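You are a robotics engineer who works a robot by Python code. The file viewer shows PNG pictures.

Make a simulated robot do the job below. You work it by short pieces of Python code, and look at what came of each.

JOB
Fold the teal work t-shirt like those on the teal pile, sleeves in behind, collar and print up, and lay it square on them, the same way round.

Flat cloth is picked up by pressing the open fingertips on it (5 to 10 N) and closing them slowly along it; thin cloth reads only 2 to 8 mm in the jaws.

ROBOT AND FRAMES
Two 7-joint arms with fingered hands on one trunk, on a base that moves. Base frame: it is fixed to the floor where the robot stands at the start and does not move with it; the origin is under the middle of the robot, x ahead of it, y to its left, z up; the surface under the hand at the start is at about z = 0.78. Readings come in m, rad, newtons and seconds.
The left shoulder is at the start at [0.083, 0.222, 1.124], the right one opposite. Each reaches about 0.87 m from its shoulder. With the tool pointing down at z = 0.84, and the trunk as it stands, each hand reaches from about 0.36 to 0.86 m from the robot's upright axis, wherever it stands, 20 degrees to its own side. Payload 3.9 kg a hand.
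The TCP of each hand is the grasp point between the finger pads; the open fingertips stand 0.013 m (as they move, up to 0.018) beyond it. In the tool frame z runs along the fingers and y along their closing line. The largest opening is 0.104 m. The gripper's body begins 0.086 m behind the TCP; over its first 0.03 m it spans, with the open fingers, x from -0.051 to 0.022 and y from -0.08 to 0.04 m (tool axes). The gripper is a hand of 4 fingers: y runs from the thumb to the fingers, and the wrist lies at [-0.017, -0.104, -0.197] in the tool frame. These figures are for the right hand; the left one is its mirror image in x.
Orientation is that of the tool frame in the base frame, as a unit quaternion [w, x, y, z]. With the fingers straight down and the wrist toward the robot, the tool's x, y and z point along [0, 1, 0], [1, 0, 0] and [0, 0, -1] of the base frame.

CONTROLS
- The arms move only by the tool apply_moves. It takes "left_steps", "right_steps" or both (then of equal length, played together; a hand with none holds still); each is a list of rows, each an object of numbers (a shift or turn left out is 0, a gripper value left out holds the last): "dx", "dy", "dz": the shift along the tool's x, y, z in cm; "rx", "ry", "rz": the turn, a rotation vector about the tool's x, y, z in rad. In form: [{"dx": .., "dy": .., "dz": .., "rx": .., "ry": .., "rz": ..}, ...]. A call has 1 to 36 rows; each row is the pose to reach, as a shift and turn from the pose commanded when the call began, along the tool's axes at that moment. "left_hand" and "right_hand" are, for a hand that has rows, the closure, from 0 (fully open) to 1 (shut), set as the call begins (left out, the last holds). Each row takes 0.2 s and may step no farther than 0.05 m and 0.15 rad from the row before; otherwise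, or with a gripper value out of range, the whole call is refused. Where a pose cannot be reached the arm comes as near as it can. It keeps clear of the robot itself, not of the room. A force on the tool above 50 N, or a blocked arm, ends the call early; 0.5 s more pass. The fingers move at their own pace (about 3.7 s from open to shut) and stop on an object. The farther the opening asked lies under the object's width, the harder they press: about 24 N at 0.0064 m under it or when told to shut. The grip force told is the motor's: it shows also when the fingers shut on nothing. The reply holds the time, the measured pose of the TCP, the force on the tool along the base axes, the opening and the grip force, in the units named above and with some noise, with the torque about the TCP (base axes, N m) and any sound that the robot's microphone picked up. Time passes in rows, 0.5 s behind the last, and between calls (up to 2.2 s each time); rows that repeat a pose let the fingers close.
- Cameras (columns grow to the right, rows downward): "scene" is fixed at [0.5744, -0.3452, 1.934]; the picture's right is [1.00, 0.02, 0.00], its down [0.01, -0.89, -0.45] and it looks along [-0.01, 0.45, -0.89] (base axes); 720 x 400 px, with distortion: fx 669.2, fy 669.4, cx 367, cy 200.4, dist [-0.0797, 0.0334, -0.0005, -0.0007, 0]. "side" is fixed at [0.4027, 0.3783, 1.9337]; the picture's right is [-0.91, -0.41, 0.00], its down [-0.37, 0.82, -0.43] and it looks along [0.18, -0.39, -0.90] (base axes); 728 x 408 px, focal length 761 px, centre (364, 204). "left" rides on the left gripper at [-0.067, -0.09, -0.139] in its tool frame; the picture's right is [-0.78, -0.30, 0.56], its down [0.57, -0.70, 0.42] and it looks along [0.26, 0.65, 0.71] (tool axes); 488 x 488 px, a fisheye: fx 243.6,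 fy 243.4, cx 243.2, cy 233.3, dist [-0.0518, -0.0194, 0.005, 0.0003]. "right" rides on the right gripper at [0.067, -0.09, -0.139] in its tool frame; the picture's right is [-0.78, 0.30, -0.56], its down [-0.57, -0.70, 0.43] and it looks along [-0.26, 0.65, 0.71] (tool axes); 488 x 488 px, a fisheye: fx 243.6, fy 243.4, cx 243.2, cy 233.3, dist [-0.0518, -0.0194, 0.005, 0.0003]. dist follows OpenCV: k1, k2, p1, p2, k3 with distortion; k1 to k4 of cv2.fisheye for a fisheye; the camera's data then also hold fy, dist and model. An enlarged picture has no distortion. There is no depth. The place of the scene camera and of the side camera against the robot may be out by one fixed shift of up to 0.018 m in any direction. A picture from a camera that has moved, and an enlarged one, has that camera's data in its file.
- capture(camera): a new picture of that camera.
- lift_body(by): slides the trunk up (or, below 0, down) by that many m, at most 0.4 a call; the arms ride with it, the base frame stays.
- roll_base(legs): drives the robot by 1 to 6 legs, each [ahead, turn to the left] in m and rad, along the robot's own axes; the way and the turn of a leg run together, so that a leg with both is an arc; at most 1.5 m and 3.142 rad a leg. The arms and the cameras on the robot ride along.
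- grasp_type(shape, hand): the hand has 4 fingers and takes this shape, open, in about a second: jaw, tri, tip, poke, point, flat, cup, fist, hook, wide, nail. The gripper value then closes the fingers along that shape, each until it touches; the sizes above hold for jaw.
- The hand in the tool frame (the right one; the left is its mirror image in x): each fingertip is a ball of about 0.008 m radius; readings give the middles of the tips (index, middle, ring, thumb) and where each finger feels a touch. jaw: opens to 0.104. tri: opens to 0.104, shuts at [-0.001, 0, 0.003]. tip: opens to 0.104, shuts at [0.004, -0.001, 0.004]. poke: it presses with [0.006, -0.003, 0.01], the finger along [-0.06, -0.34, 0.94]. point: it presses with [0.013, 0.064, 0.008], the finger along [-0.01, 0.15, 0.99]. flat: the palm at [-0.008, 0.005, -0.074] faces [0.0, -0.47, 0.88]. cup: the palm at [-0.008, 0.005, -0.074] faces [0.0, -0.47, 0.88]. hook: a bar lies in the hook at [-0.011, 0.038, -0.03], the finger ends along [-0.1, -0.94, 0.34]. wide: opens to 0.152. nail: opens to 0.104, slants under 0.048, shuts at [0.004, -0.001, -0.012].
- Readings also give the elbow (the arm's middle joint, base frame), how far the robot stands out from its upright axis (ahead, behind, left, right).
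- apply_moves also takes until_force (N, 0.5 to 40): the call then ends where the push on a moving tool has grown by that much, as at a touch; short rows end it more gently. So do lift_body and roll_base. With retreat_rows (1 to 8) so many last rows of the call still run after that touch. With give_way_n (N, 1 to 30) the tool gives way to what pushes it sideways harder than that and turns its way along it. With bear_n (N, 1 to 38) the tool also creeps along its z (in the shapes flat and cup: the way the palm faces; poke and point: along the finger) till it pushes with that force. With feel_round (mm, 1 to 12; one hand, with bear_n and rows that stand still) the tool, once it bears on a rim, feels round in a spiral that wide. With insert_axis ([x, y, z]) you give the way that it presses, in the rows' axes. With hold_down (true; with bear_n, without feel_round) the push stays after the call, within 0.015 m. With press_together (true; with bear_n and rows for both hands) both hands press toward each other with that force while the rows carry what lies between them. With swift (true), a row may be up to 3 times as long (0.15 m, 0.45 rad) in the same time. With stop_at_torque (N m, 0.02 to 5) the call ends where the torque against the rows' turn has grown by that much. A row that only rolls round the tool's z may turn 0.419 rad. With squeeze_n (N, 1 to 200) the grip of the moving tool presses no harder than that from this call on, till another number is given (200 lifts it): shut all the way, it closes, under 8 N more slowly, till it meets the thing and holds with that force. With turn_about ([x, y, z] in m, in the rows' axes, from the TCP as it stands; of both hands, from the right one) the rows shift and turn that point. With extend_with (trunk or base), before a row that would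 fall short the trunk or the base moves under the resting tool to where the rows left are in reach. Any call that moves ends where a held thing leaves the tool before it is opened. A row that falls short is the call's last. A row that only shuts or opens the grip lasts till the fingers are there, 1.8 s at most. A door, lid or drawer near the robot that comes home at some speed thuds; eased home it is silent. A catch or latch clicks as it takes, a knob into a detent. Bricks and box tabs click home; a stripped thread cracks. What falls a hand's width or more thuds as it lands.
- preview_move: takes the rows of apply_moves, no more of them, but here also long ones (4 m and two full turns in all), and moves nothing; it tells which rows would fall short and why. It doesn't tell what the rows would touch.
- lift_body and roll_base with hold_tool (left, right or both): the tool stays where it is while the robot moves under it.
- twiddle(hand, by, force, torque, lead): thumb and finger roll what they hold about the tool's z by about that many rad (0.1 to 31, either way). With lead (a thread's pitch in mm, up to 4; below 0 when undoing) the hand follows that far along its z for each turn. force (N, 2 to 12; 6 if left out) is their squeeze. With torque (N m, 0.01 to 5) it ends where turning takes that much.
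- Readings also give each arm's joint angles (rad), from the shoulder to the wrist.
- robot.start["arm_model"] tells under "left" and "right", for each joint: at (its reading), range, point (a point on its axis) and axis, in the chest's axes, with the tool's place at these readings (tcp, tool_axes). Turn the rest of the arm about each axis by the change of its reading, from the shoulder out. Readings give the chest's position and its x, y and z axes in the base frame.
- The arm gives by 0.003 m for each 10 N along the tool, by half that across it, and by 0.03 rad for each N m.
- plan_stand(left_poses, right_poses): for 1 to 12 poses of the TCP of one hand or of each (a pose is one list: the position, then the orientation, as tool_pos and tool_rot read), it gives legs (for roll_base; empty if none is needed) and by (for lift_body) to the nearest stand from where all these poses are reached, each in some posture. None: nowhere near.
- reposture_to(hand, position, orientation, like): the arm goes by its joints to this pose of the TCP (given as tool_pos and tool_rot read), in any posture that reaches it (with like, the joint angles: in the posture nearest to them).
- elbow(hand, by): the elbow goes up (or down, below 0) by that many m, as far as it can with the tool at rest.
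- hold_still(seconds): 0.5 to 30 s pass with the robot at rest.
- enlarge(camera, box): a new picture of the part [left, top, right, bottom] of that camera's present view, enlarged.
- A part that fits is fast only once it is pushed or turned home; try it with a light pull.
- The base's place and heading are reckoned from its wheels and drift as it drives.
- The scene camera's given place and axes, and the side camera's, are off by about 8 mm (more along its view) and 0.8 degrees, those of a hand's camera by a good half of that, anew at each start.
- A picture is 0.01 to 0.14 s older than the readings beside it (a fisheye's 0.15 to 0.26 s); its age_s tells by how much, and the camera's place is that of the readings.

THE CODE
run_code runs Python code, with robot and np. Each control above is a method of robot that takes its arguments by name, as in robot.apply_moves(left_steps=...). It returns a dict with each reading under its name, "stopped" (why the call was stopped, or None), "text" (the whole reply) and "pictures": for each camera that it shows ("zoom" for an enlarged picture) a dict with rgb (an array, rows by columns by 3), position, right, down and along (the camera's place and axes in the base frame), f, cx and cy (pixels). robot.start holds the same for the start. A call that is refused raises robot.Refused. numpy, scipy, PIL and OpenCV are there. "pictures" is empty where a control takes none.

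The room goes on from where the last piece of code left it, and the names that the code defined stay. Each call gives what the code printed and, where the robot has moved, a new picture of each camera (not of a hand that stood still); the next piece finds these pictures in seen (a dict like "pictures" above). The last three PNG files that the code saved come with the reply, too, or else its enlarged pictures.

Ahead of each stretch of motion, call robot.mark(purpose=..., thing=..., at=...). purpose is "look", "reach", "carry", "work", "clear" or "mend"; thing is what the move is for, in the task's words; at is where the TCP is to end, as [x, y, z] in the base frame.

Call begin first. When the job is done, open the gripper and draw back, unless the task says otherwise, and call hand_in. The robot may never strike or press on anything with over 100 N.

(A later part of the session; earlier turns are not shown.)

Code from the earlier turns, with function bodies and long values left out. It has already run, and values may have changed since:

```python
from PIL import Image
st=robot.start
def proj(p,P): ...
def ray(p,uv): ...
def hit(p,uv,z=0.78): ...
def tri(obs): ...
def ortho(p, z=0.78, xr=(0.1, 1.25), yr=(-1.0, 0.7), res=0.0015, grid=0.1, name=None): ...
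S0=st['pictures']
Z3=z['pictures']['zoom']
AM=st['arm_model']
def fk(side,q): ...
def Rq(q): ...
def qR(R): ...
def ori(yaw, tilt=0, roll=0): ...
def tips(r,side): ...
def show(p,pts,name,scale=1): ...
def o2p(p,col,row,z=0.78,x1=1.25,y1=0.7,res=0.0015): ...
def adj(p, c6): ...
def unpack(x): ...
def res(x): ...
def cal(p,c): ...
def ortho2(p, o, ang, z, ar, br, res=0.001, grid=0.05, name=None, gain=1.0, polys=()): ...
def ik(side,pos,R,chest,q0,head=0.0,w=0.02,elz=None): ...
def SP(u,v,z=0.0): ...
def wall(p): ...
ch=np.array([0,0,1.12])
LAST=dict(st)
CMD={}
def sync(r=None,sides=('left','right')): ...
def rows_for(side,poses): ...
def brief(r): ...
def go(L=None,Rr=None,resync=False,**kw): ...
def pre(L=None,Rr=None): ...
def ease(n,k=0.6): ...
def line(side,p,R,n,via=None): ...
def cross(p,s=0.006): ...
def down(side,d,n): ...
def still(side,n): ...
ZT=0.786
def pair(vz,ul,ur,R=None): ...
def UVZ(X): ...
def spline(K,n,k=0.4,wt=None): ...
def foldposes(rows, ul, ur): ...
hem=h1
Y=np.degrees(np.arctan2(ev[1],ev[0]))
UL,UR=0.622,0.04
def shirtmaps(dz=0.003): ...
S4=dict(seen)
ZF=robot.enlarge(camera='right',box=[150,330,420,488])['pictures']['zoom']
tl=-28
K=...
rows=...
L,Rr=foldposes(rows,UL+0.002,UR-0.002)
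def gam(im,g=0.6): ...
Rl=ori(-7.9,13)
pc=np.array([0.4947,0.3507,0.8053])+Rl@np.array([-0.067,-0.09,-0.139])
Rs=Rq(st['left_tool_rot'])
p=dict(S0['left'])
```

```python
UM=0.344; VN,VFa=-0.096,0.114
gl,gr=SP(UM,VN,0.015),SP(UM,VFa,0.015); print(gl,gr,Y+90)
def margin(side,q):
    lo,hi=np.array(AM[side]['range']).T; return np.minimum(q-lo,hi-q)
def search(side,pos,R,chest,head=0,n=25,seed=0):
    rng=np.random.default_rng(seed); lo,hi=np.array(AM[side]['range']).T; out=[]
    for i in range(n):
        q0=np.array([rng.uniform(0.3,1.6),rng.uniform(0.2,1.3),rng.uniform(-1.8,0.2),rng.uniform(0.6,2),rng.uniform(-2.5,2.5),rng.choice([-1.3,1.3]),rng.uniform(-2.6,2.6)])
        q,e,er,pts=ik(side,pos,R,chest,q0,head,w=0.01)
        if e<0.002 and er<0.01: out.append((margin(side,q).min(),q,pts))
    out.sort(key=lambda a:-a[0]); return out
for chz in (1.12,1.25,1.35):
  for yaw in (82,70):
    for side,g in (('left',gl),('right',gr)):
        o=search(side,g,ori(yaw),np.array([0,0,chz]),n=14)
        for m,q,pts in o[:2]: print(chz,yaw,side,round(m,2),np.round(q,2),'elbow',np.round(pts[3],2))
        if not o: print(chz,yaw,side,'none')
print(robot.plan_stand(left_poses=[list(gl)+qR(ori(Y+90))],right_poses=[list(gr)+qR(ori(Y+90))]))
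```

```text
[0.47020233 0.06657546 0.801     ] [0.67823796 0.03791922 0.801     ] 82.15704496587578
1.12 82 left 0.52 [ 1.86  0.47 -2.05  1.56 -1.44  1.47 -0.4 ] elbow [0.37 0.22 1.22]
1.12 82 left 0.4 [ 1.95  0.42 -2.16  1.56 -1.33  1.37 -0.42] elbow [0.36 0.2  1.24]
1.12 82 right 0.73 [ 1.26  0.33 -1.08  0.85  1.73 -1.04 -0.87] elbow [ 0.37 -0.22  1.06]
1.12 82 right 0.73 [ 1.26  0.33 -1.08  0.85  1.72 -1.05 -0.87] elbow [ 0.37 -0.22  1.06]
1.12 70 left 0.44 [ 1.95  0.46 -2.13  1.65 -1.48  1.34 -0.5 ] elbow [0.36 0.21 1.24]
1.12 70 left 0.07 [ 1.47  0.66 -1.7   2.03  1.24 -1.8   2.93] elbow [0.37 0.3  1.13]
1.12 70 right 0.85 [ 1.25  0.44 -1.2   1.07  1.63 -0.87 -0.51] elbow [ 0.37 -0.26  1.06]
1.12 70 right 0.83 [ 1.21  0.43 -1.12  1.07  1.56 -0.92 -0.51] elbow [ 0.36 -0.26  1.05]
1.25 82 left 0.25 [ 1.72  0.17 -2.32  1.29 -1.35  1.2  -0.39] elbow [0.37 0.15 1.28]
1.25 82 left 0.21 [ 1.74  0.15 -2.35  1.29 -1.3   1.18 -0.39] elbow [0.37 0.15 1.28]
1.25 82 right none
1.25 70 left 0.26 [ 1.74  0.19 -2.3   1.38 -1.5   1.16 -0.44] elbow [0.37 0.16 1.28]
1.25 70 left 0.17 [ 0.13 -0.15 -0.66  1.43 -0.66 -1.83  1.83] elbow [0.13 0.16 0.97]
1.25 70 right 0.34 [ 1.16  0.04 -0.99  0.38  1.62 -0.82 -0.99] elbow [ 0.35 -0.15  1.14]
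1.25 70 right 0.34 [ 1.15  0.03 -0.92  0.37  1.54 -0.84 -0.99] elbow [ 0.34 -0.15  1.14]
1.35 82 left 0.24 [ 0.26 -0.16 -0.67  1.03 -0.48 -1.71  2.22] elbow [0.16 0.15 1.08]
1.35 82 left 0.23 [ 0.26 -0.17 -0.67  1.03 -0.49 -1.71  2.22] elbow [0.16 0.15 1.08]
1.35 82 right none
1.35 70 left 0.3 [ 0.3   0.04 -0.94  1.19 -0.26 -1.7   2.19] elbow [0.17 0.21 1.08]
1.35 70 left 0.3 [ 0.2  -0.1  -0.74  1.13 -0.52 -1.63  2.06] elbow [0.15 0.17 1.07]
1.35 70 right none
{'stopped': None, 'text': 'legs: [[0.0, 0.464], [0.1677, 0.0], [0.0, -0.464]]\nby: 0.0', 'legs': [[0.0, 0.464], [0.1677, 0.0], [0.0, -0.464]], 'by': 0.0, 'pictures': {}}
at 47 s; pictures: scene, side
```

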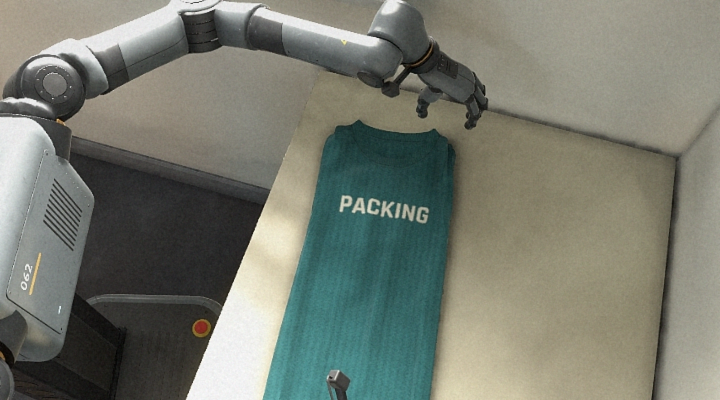

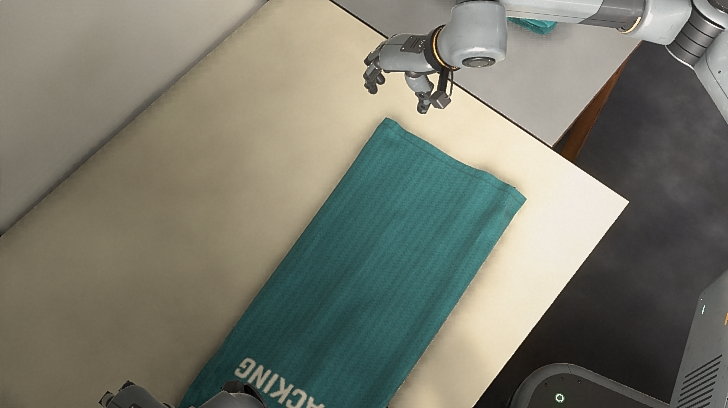

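```python
YH=Y+90
for yaw in (YH,74):
    hl,hr=SP(UM,VN,0.07),SP(UM,VFa,0.07)
    L=line('left',hl,ori(yaw),16); Rr=line('right',hr,ori(yaw),16)
    print('--- left only',yaw); pre(L,None)
    print('--- right only'); pre(None,Rr)
    print('--- both'); pre(L,Rr)
    print(robot.plan_stand(left_poses=[list(gl)+qR(ori(yaw))],right_poses=[list(gr)+qR(ori(yaw))])['text'])
    print('L',robot.plan_stand(left_poses=[list(gl)+qR(ori(yaw))])['text'])
    print('R',robot.plan_stand(right_poses=[list(gr)+qR(ori(yaw))])['text'])
```

```text
--- left only 82.15704496587578
every row is in reach
left fingertips at the last pose, as now bent (base frame): [[0.486, 0.105, 0.852], [0.464, 0.108, 0.852], [0.442, 0.111, 0.856], [0.464, 0.024, 0.853]]
--- right only
right hand would fall short: row 8, 9, 10, 11, 12, 13, 14, 15, 16 (row 8: joint 7 at its end (1 is at the shoulder); short by 0.026 m and 0.14 rad; another posture of the arm reaches the last pose; with extend_with the robot looks for a place from which the rows are in reach)
right fingertips at the last pose, as now bent (base frame): [[0.673, 0.08, 0.846], [0.695, 0.077, 0.846], [0.717, 0.074, 0.85], [0.673, -0.005, 0.847]]
--- both
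right hand would fall short: row 8, 9, 10, 11, 12, 13, 14, 15, 16 (row 8: joint 7 at its end (1 is at the shoulder); short by 0.026 m and 0.14 rad; another posture of the arm reaches the last pose; with extend_with the robot looks for a place from which the rows are in reach)
left fingertips at the last pose, as now bent (base frame): [[0.486, 0.105, 0.852], [0.464, 0.108, 0.852], [0.442, 0.111, 0.856], [0.464, 0.024, 0.853]]
right fingertips at the last pose, as now bent (base frame): [[0.673, 0.08, 0.846], [0.695, 0.077, 0.846], [0.717, 0.074, 0.85], [0.673, -0.005, 0.847]]
legs: [[0.0, 0.464], [0.1677, 0.0], [0.0, -0.464]]
by: 0.0
L legs: []
by: 0.0
R legs: [[0.15, 0.0]]
by: 0.0
--- left only 74
every row is in reach
left fingertips at the last pose, as now bent (base frame): [[0.491, 0.103, 0.852], [0.47, 0.109, 0.852], [0.449, 0.115, 0.856], [0.458, 0.025, 0.853]]
--- right only
right hand would fall short: row 8, 9, 10, 11, 12, 13, 14, 15, 16 (row 8: joint 7 at its end (1 is at the shoulder); short by 0.015 m and 0.07 rad; another posture of the arm reaches the last pose; with extend_with the robot looks for a place from which the rows are in reach)
right fingertips at the last pose, as now bent (base frame): [[0.679, 0.08, 0.846], [0.7, 0.074, 0.846], [0.722, 0.068, 0.85], [0.667, -0.004, 0.847]]
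--- both
right hand would fall short: row 8, 9, 10, 11, 12, 13, 14, 15, 16 (row 8: joint 7 at its end (1 is at the shoulder); short by 0.015 m and 0.07 rad; another posture of the arm reaches the last pose; with extend_with the robot looks for a place from which the rows are in reach)
left fingertips at the last pose, as now bent (base frame): [[0.491, 0.103, 0.852], [0.47, 0.109, 0.852], [0.449, 0.115, 0.856], [0.458, 0.025, 0.853]]
right fingertips at the last pose, as now bent (base frame): [[0.679, 0.08, 0.846], [0.7, 0.074, 0.846], [0.722, 0.068, 0.85], [0.667, -0.004, 0.847]]
legs: [[0.0, 0.785], [0.1061, 0.0], [0.0, -0.785]]
by: -0.1
L legs: []
by: 0.0
R legs: [[0.15, 0.0]]
by: 0.0
at 47 s; pictures: scene, side
```

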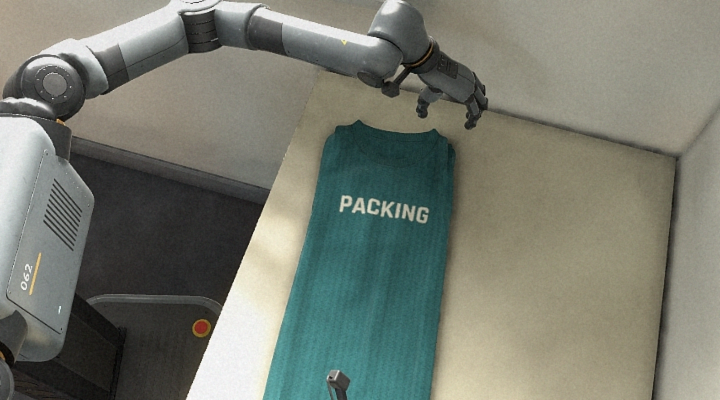

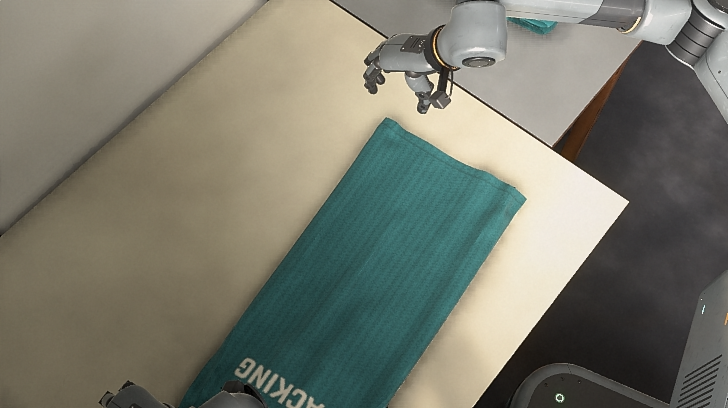

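```python
q0=np.array(LAST['right_joint angles']); hr=SP(UM,VFa,0.09)
q1,e,er,pts=ik('right',hr,ori(YH),ch,np.array([1.2,0.4,-0.9,0.95,1.6,-1.15,-0.85]),w=0.03); print(np.round(q1,2),e,er,np.round(pts,2))
for a in np.linspace(0,1,11):
    p,R,pts,_=fk('right',q0+(q1-q0)*a); print(round(a,1),np.round(p+ch,2),'elbow',np.round(pts[3]+ch,2),'wrist',np.round(pts[5]+ch,2),'cam',np.round(p+ch+R@[0.067,-0.09,-0.139],2))
```

```text
[ 1.27  0.38 -0.91  0.98  1.59 -1.2  -0.75] 5.493255763452107e-06 3.889603549753171e-05 [[ 0.07 -0.15  1.12]
 [ 0.09 -0.22  1.13]
 [ 0.17 -0.23  1.11]
 [ 0.37 -0.24  1.07]
 [ 0.47 -0.18  1.07]
 [ 0.68 -0.07  1.07]
 [ 0.69 -0.04  1.03]]
0.0 [ 0.63 -0.26  0.94] elbow [ 0.24 -0.46  1.07] wrist [ 0.52 -0.27  1.13] cam [ 0.55 -0.19  1.08]
0.1 [ 0.63 -0.14  0.98] elbow [ 0.26 -0.44  1.07] wrist [ 0.53 -0.25  1.15] cam [ 0.56 -0.15  1.14]
0.2 [ 0.64 -0.06  1.08] elbow [ 0.28 -0.43  1.06] wrist [ 0.55 -0.24  1.16] cam [ 0.58 -0.15  1.21]
0.3 [ 0.67 -0.03  1.18] elbow [ 0.3  -0.41  1.06] wrist [ 0.57 -0.23  1.18] cam [ 0.62 -0.19  1.25]
0.4 [ 0.72 -0.06  1.25] elbow [ 0.31 -0.39  1.05] wrist [ 0.59 -0.22  1.18] cam [ 0.66 -0.23  1.25]
0.5 [ 0.79 -0.1   1.26] elbow [ 0.33 -0.36  1.05] wrist [ 0.61 -0.22  1.18] cam [ 0.7  -0.25  1.21]
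0.6 [ 0.85 -0.14  1.21] elbow [ 0.34 -0.34  1.05] wrist [ 0.64 -0.2   1.16] cam [ 0.73 -0.25  1.14]
0.7 [ 0.88 -0.14  1.11] elbow [ 0.35 -0.32  1.06] wrist [ 0.66 -0.18  1.14] cam [ 0.72 -0.21  1.07]
0.8 [ 0.86 -0.1   1.  ] elbow [ 0.36 -0.29  1.06] wrist [ 0.68 -0.15  1.12] cam [ 0.69 -0.16  1.02]
0.9 [ 0.78 -0.03  0.91] elbow [ 0.37 -0.27  1.06] wrist [ 0.68 -0.11  1.1 ] cam [ 0.64 -0.1   1.  ]
1.0 [0.68 0.04 0.88] elbow [ 0.37 -0.24  1.07] wrist [ 0.68 -0.07  1.07] cam [ 0.6  -0.04  1.02]
at 47 s; pictures: none, as the robot has not moved
```

```python
robot.mark(purpose='reach',thing='teal work t-shirt, both edges at half length',at=gr.tolist())
try:
    r=robot.reposture_to(hand='right',position=hr.tolist(),orientation=qR(ori(YH)),like=[float(x) for x in q1])
    LAST.update(r); sync(r,('right',)); brief(r); print(r['right_tool_rot'])
    hl=SP(UM,VN,0.05)
    L=line('left',hl,ori(YH),16); Rr=line('right',SP(UM,VFa,0.05),ori(YH),16)
    pre(L,Rr)
except robot.Refused as e: print('refused',e)
```

```text
t 51.9 stopped None
left [0.7084, 0.3184, 0.9349] F [0.2, -0.1, -0.1] w 0.0679 g 0.0 q [0.857, 1.012, -0.597, 1.499, 1.033, -1.199, 0.377] el [0.275, 0.428, 1.0522]
right [0.678, 0.0388, 0.8755] F [-0.1, 0.0, 0.4] w 0.0663 g 0.0 q [1.271, 0.387, -0.911, 0.995, 1.599, -1.189, -0.74] el [0.3721, -0.2411, 1.0691]
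base [-0.0012, 0.0001, 0.001] chest [0.0005, 0.0003, 1.1193]
[0.0, 0.069, 0.998, 0.001]
every row is in reach
left fingertips at the last pose, as now bent (base frame): [[0.486, 0.105, 0.832], [0.464, 0.108, 0.832], [0.442, 0.111, 0.836], [0.464, 0.024, 0.833]]
right fingertips at the last pose, as now bent (base frame): [[0.673, 0.079, 0.832], [0.695, 0.076, 0.832], [0.717, 0.073, 0.836], [0.673, -0.005, 0.834]]
at 52 s; pictures: scene, right, side
```

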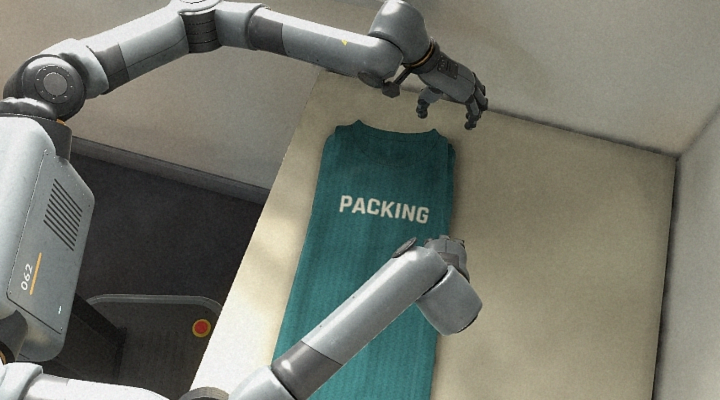

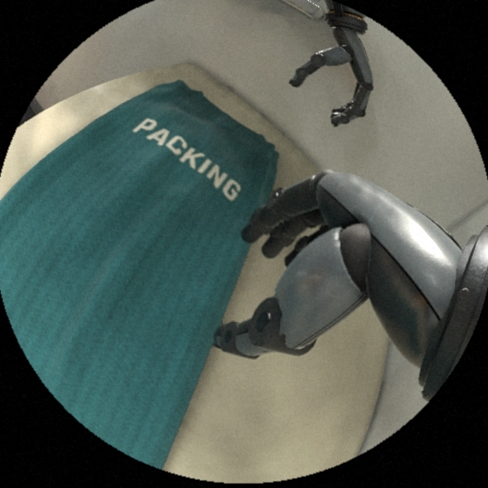

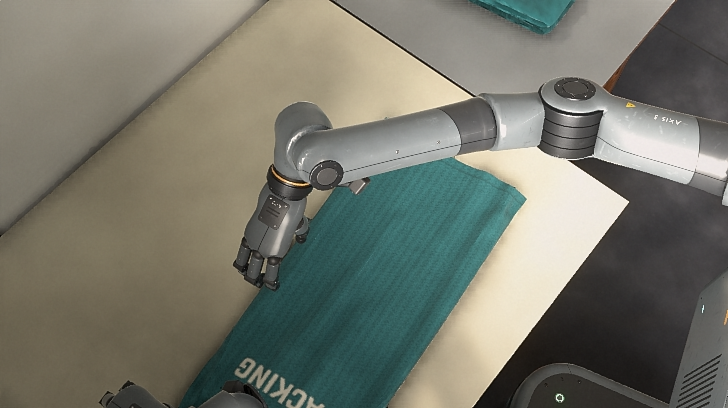

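```python
Lall=line('left',SP(UM,VN,0.05),ori(YH),16,via=SP(UM+0.15,VN-0.04,0.14)); Rall=line('right',SP(UM,VFa,0.05),ori(YH),16)
p=pre(Lall+[(SP(UM,VN,0.012),ori(YH))]+[(SP(UM,VN,z),ori(YH)) for z in (0.1,0.2,0.3,0.38)],Rall+[(SP(UM,VFa,0.012),ori(YH))]+[(SP(UM,VFa,z),ori(YH)) for z in (0.1,0.2,0.3,0.38)])
r=go(Lall[:13],Rall[:13])
pl_=sum([cross(t) for t in tips(LAST,'right')],[])
ortho2(cal(robot.capture(camera='right')['pictures']['right'],'right'),hem,YH,ZT+0.01,(0.15,0.75),(-0.25,0.25),res=0.0008,name='a.png',gain=1.3,polys=pl_)
```

```text
left hand would fall short: row 16, 17, 18, 19, 21 (row 16: joint 6, 7 at its end (1 is at the shoulder); short by 0.008 m and 0.035 rad; another posture of the arm reaches the last pose; with extend_with the robot looks for a place from which the rows are in reach)
right hand would fall short: row 21 (row 21: the arm would meet the other arm; short by 0.014 m and 0.0 rad; the last pose is in reach with the trunk moved by 0.05 m; with extend_with the robot looks for a place from which the rows are in reach)
left fingertips at the last pose, as now bent (base frame): [[0.485, 0.106, 1.162], [0.464, 0.109, 1.162], [0.442, 0.112, 1.166], [0.463, 0.024, 1.163]]
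right fingertips at the last pose, as now bent (base frame): [[0.673, 0.08, 1.162], [0.695, 0.077, 1.162], [0.717, 0.074, 1.166], [0.673, -0.004, 1.164]]
t 55.0 stopped None
left [0.4687, 0.1047, 0.8578] F [0.4, 0.1, -0.1] w 0.0679 g 0.1 q [1.312, 0.826, -1.443, 2.176, 1.182, -2.018, 2.84] el [0.3469, 0.351, 1.1091]
right [0.6781, 0.0376, 0.8416] F [-0.9, 0.2, 0.4] w 0.0663 g 0.0 q [1.234, 0.353, -0.925, 0.944, 1.585, -1.15, -0.791] el [0.3691, -0.234, 1.0551]
base [-0.0012, 0.0001, 0.001] chest [-0.0, 0.0002, 1.12]
at 55 s; pictures: scene, right, left, side, a.png
```

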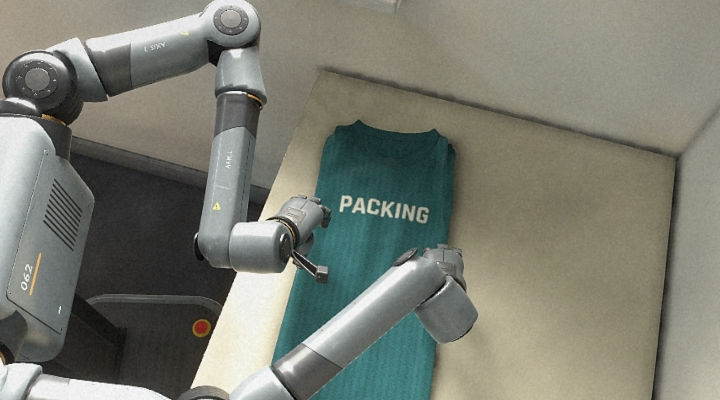

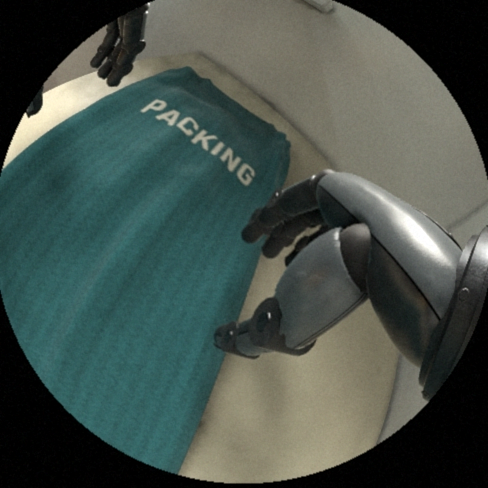

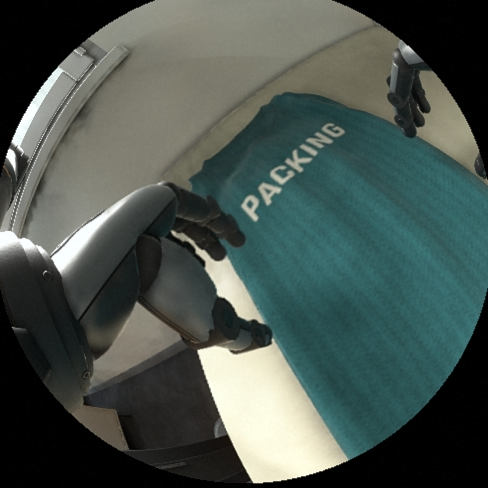

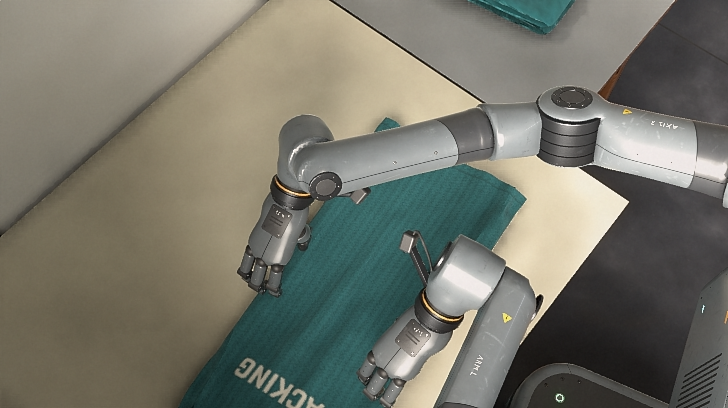

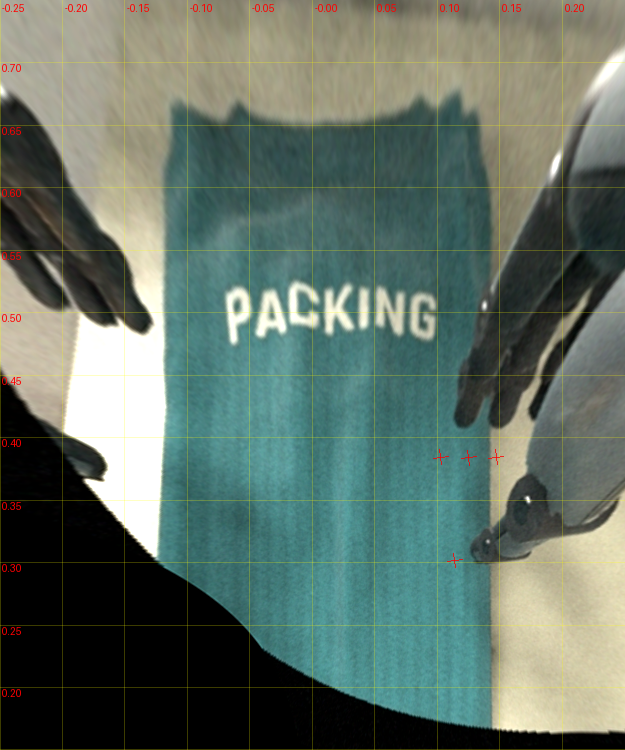

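```python
r=robot.elbow(hand='left',by=0.1); LAST.update(r); brief(r); print(r['left_tool_rot'])
L=line('left',SP(UM,VN,0.036),ori(YH),5); Rr=line('right',SP(UM,VFa,0.036),ori(YH),5)
zs=(0.012,0.06,0.1,0.15,0.2,0.25,0.3,0.38)
p=pre(L+[(SP(UM,VN,z),ori(YH)) for z in zs],Rr+[(SP(UM,VFa,z),ori(YH)) for z in zs])
pl_=sum([cross(SP(UM+du,VN+dv)) for du,dv in [(0.041,0.01),(0.041,-0.011),(0.041,-0.033),(-0.042,0)]],[])
ortho2(cal(robot.capture(camera='left')['pictures']['left'],'left'),hem,YH,ZT+0.01,(0.15,0.75),(-0.25,0.25),res=0.0008,name='a.png',gain=1.3,polys=pl_)
```

```text
t 56.2 stopped None
left [0.4689, 0.1041, 0.8569] F [0.3, -0.1, -0.1] w 0.0679 g 0.0 q [1.691, 0.831, -1.777, 2.187, 1.396, -1.721, 2.918] el [0.353, 0.3239, 1.203]
right [0.6785, 0.0374, 0.8413] F [-0.2, -0.1, 0.1] w 0.0663 g 0.1 q [1.234, 0.353, -0.923, 0.941, 1.585, -1.15, -0.792] el [0.3691, -0.2341, 1.056]
base [-0.0012, 0.0001, 0.001] chest [0.0003, -0.0, 1.1203]
[0.001, 0.165, 0.986, -0.001]
right hand would fall short: row 13 (row 13: the arm would meet the other arm; short by 0.015 m and 0.0 rad; the last pose is in reach with the trunk moved by 0.05 m; with extend_with the robot looks for a place from which the rows are in reach)
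left fingertips at the last pose, as now bent (base frame): [[0.485, 0.106, 1.162], [0.464, 0.109, 1.162], [0.442, 0.112, 1.166], [0.463, 0.024, 1.163]]
right fingertips at the last pose, as now bent (base frame): [[0.673, 0.08, 1.162], [0.695, 0.077, 1.162], [0.717, 0.074, 1.166], [0.673, -0.004, 1.164]]
at 56 s; pictures: scene, side, a.png
```

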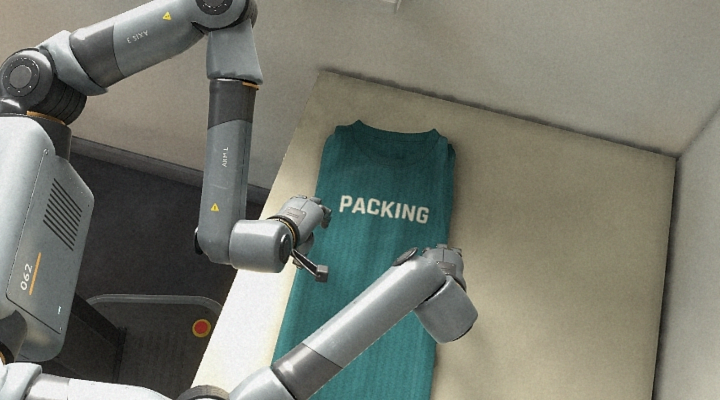

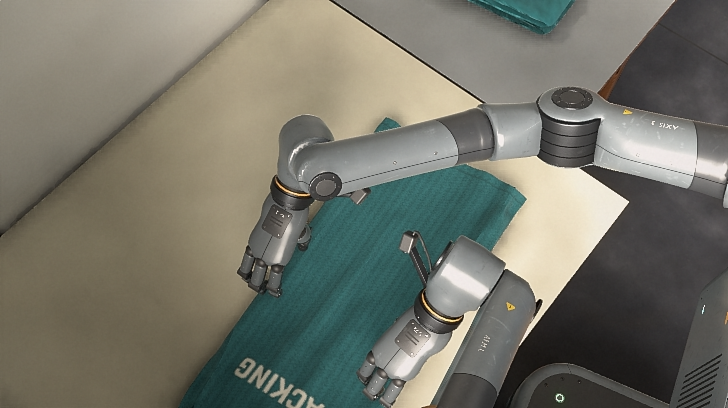

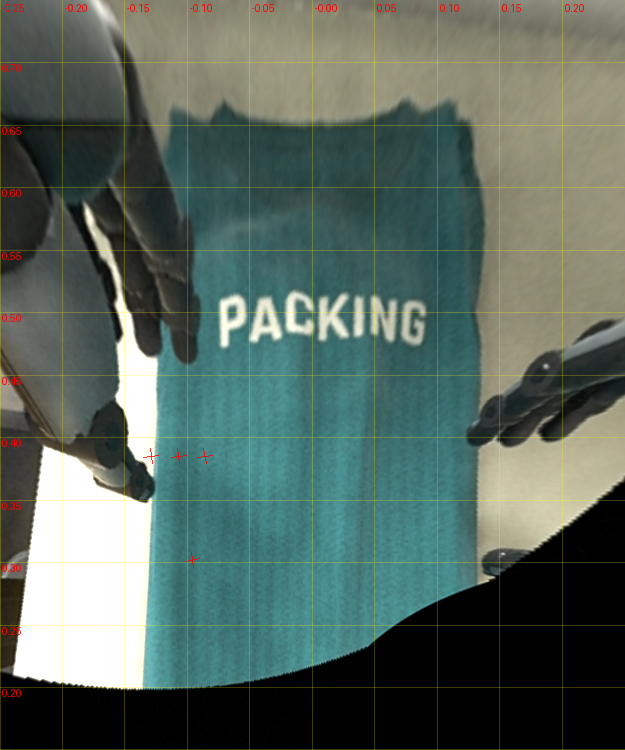

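```python
UM=0.336; VN,VFa=-0.099,0.116
L=line('left',SP(UM,VN,0.034),ori(YH),5,via=SP(UM,VN,0.065)); Rr=line('right',SP(UM,VFa,0.034),ori(YH),5)
robot.mark(purpose='reach',thing='teal work t-shirt, both edges at half length',at=SP(UM,VFa,0.016).tolist())
r=go(L,Rr)
if not r['stopped'] and np.linalg.norm(np.array(r['left_tool_pos'])-L[-1][0])<0.008:
    r=go(down('left',0.026,6),down('right',0.026,6),until_force=2.5)
    r=go(still('left',4),still('right',4),bear_n=8,resync=True)
    print(r['left_fingertips'],r['right_fingertips'],r['left_moment'],r['right_moment'])
    if min(r['left_ft_force'][2],r['right_ft_force'][2])>4:
        robot.mark(purpose='work',thing='teal work t-shirt, pinch the half-length fold',at=r['right_tool_pos'])
        r=go(still('left',14),still('right',14),bear_n=8,left_hand=1,right_hand=1,resync=True)
        print(r['left_fingertips'],r['right_fingertips'])
        robot.enlarge(camera='left',box=[170,220,320,370]);robot.enlarge(camera='right',box=[170,220,320,370]);
```

```text
t 58.3 stopped None
left [0.4652, 0.0584, 0.8198] F [0.0, -0.1, 0.1] w 0.0679 g 0.3 q [2.22, 0.297, -2.231, 1.941, 2.005, -1.166, 3.009] el [0.3279, 0.142, 1.297]
right [0.6792, 0.0283, 0.82] F [-0.6, 0.3, 0.5] w 0.0663 g 0.0 q [1.21, 0.344, -0.927, 0.909, 1.585, -1.134, -0.836] el [0.367, -0.234, 1.0471]
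base [-0.0012, 0.0001, 0.001] chest [-0.0003, -0.0005, 1.1191]
t 60.2 stopped stopped in row 6 (right hand): the force on the tool changed by as much as was asked; the commanded pose now lies on the row's line, as far along as the tool got
left [0.4653, 0.0588, 0.7986] F [0.0, -0.1, 0.7] w 0.0679 g 0.1 q [2.222, 0.215, -2.281, 1.908, 2.037, -1.094, 3.007] el [0.3261, 0.1221, 1.2871]
right [0.6796, 0.0282, 0.7997] F [-0.3, 0.3, 2.0] w 0.065 g 0.0 q [1.196, 0.312, -0.93, 0.857, 1.583, -1.114, -0.876] el [0.365, -0.2261, 1.0401]
base [-0.0012, 0.0001, 0.001] chest [-0.0005, -0.0, 1.119]
t 61.5 stopped None
left [0.4652, 0.0582, 0.7962] F [0.2, 0.6, 7.7] w 0.0671 g 0.0 q [2.213, 0.206, -2.285, 1.901, 2.03, -1.093, 3.012] el [0.3269, 0.12, 1.285]
right [0.6789, 0.0285, 0.7996] F [-0.4, -0.9, 8.8] w 0.0603 g 10.6 q [1.197, 0.309, -0.93, 0.85, 1.58, -1.11, -0.88] el [0.3651, -0.2251, 1.0401]
base [-0.0012, 0.0001, 0.001] chest [-0.0015, -0.0003, 1.1191]
[[-0.0116, 0.0416, 0.0037], [0.012, 0.0415, 0.0038], [0.0328, 0.0412, -0.0001], [0.0004, -0.0423, 0.003]] [[0.0098, 0.0362, 0.0039], [-0.0107, 0.0379, 0.0044], [-0.0332, 0.036, 0.0005], [0.0004, -0.0361, 0.0043]] [0.07, 0.01, -0.04] [-0.22, 0.03, -0.01]
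t 67.7 stopped None
left [0.4651, 0.0582, 0.7981] F [0.5, -0.6, 8.5] w 0.0 g 24.1 q [2.218, 0.213, -2.283, 1.906, 2.032, -1.093, 3.011] el [0.326, 0.1218, 1.2859]
right [0.6787, 0.0301, 0.799] F [-0.9, 0.6, 8.2] w 0.0094 g 24.4 q [1.194, 0.305, -0.925, 0.848, 1.581, -1.108, -0.885] el [0.3648, -0.2251, 1.0392]
base [-0.0012, 0.0001, 0.001] chest [-0.0015, -0.0003, 1.119]
[[-0.0063, 0.0033, 0.0046], [0.0114, 0.0027, 0.0046], [0.029, -0.0001, -0.001], [-0.0002, -0.0167, 0.0027]] [[0.0083, 0.0131, 0.0031], [-0.0099, 0.0122, 0.0039], [-0.0302, 0.0055, 0.0009], [0.0013, -0.0068, 0.0002]]
at 68 s; pictures: scene, right, left, side, 109_zoom.png, 110_zoom.png
```

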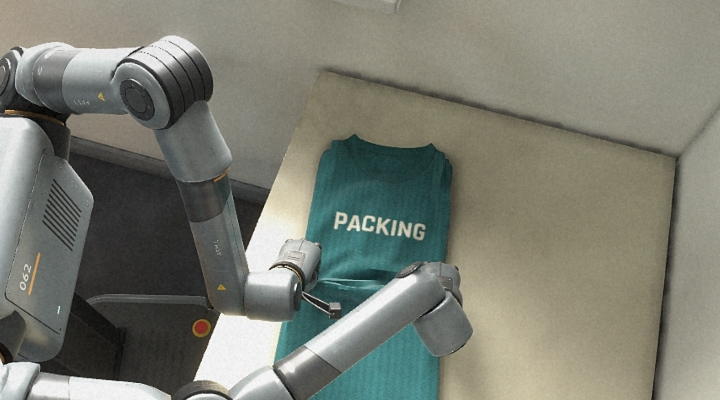

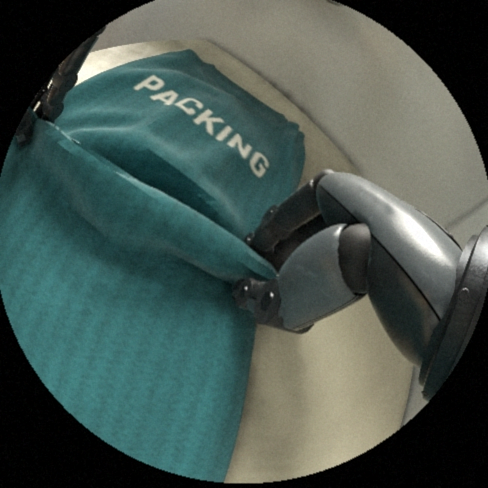

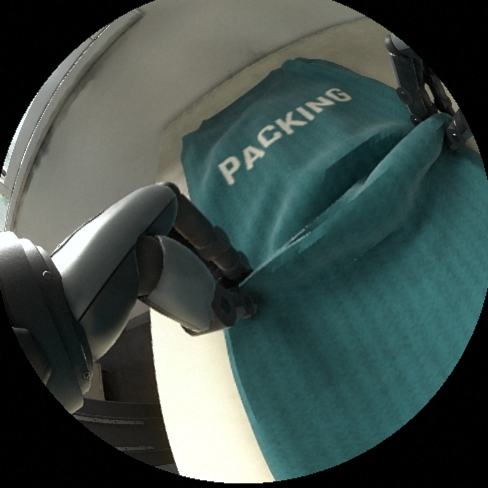

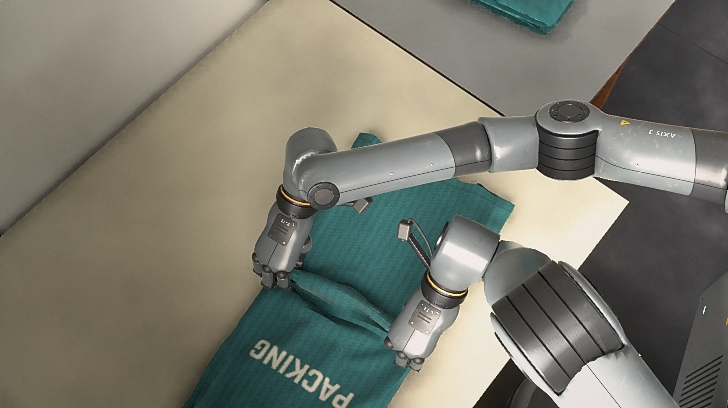

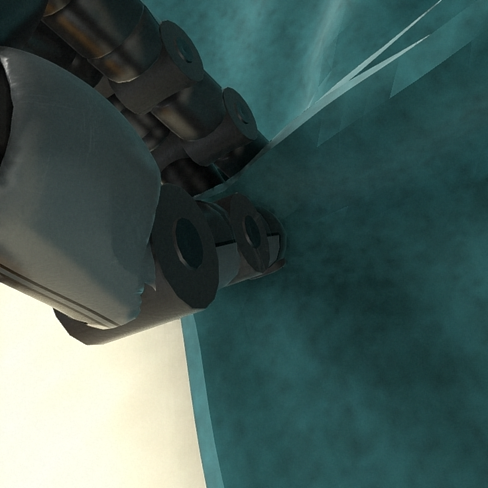

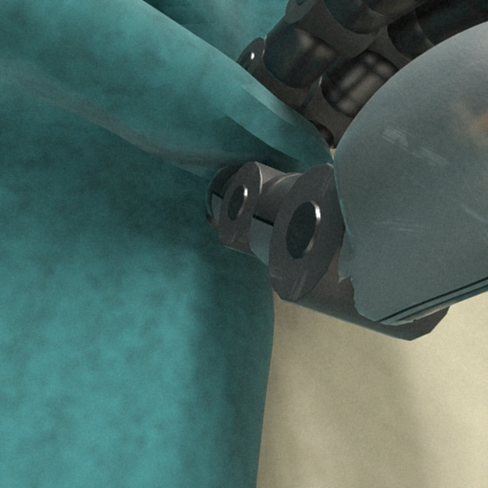

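```python
def up(side,d,n):
    p,R=CMD[side]; return [(p+np.array([0,0,d*a]),R) for a in ease(n)]
L,Rr=up('left',0.11,7),up('right',0.11,7)
p=pre(L,Rr)
if 'every row' in p['text']:
    robot.mark(purpose='work',thing='teal work t-shirt, fold in half',at=(Rr[-1][0]+[0,0,0.3]).tolist())
    r=go(L,Rr)
    mid_pics={c:robot.capture(camera=c)['pictures'][c] for c in ('left','right')}
    Image.fromarray(np.hstack([mid_pics['left']['rgb'],mid_pics['right']['rgb']])).save('a.png')
```

```text
every row is in reach
left fingertips at the last pose, as now bent (base frame): [[0.474, 0.062, 0.901], [0.456, 0.063, 0.899], [0.437, 0.063, 0.904], [0.464, 0.042, 0.902]]
right fingertips at the last pose, as now bent (base frame): [[0.674, 0.044, 0.901], [0.692, 0.041, 0.901], [0.71, 0.031, 0.905], [0.678, 0.023, 0.905]]
t 69.5 stopped None
left [0.4659, 0.0587, 0.9049] F [0.2, 0.3, -0.6] w 0.0 g 23.4 q [2.412, 0.405, -2.192, 1.995, 2.152, -1.248, 2.876] el [0.29, 0.158, 1.352]
right [0.6797, 0.0298, 0.9046] F [-0.5, 0.1, -0.1] w 0.0081 g 23.6 q [1.285, 0.41, -0.862, 1.019, 1.585, -1.246, -0.721] el [0.373, -0.2459, 1.077]
base [-0.0012, 0.0001, 0.001] chest [0.0, -0.0002, 1.1205]
at 70 s; pictures: scene, right, left, side, a.png
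```

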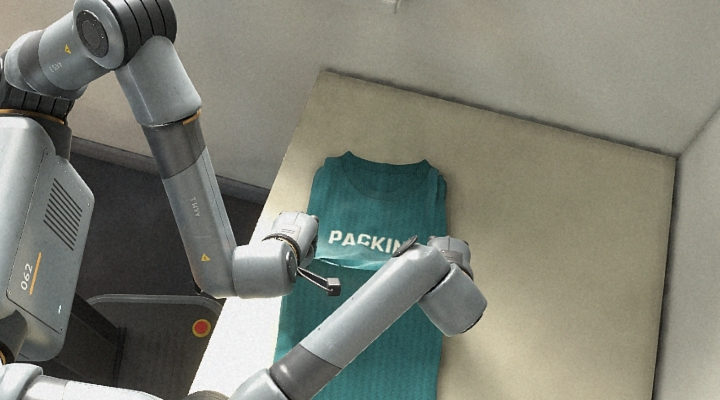

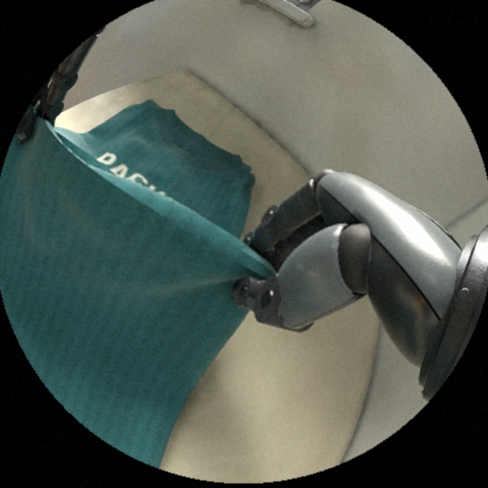

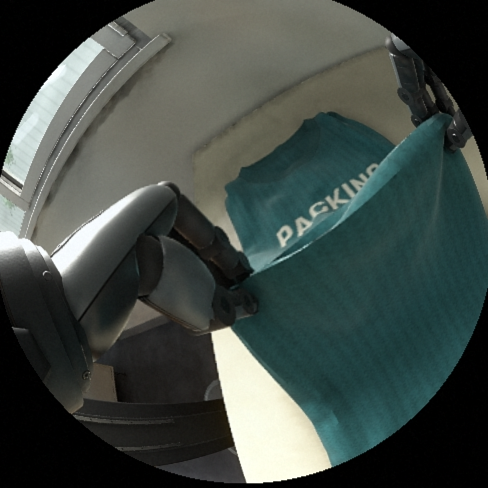

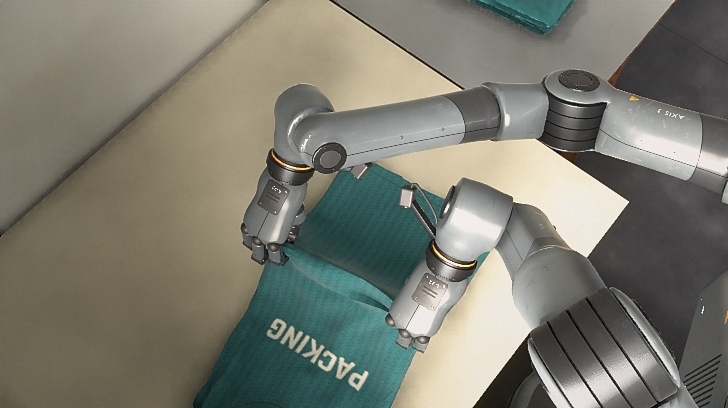

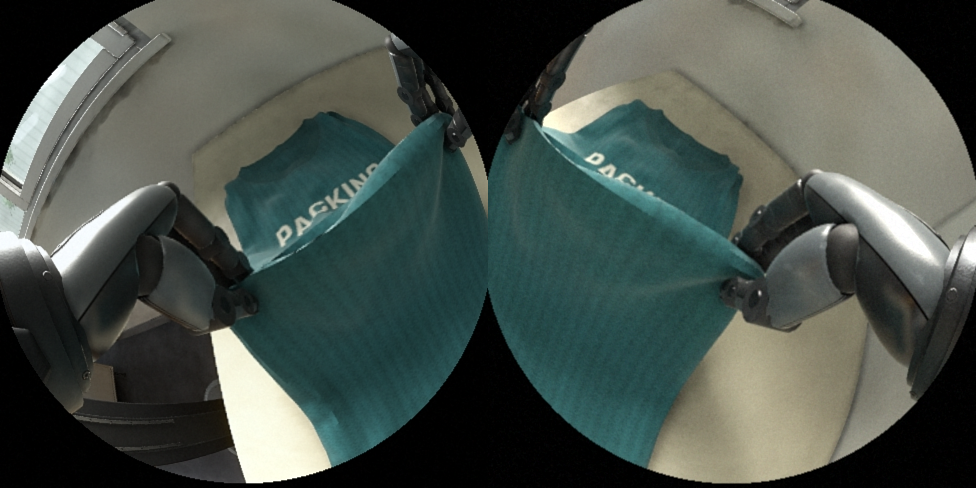

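```python
off={s:CMD[s][0]-np.array(LAST[s+'_tool_pos']) for s in CMD}
r=robot.lift_body(by=0.29); LAST.update(r); brief(r); sync(r)
print(r['text'])
za=robot.enlarge(camera='scene',box=[230,100,530,330])['pictures']['zoom']
zb=robot.enlarge(camera='side',box=[200,190,500,400])['pictures']['zoom']
Image.fromarray(gam(za['rgb'],0.75)).save('a.png');Image.fromarray(gam(zb['rgb'],0.75)).save('b.png')
```

```text
t 73.7 stopped None
left [0.4669, 0.0587, 1.193] F [0.1, 0.0, -0.4] w 0.0 g 24.3 q [2.414, 0.398, -2.197, 1.991, 2.155, -1.241, 2.875] el [0.2901, 0.1562, 1.6421]
right [0.6802, 0.0298, 1.1933] F [-0.4, -0.2, -0.3] w 0.0081 g 24.3 q [1.293, 0.417, -0.885, 1.018, 1.606, -1.234, -0.723] el [0.3741, -0.2471, 1.37]
base [-0.0012, 0.0001, 0.001] chest [0.0005, -0.0001, 1.4104]
time: 73.7
left_tool_pos: [0.4669, 0.0587, 1.193]
left_tool_rot: [0.001, 0.069, 0.998, 0.001]
left_ft_force: [0.1, 0.0, -0.4]
left_moment: [0.02, 0.02, 0.0]
left_width: 0.0
left_grip_force: 24.3
left_shape: jaw
left_fingertips: [[-0.0063, 0.0033, 0.0046], [0.0111, 0.0038, 0.0054], [0.029, -0.0001, -0.001], [0.001, -0.0168, 0.0034]]
left_joint angles: [2.414, 0.398, -2.197, 1.991, 2.155, -1.241, 2.875]
left_elbow: [0.2901, 0.1562, 1.6421]
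right_tool_pos: [0.6802, 0.0298, 1.1933]
right_tool_rot: [0.001, 0.069, 0.998, 0.001]
right_ft_force: [-0.4, -0.2, -0.3]
right_moment: [-0.01, -0.06, -0.04]
right_width: 0.0081
right_grip_force: 24.3
right_shape: jaw
right_fingertips: [[0.0083, 0.0131, 0.0031], [-0.012, 0.0114, 0.0035], [-0.0302, 0.0055, 0.0009], [0.0008, -0.0064, 0.0008]]
right_joint angles: [1.293, 0.417, -0.885, 1.018, 1.606, -1.234, -0.723]
right_elbow: [0.3741, -0.2471, 1.37]
trunk travel left (down, up): [-0.863, 0.077]
robot x, y, heading: [-0.0012, 0.0001, 0.001]
stands out: [0.74, 0.24, 0.28, 0.33]
chest position: [0.0005, -0.0001, 1.4104]
chest axes: [[1.0, 0.0, -0.0005], [0.0, 1.0, 0.0], [0.0005, 0.0, 1.0]]
at 74 s; pictures: scene, right, left, side, a.png, b.png
```

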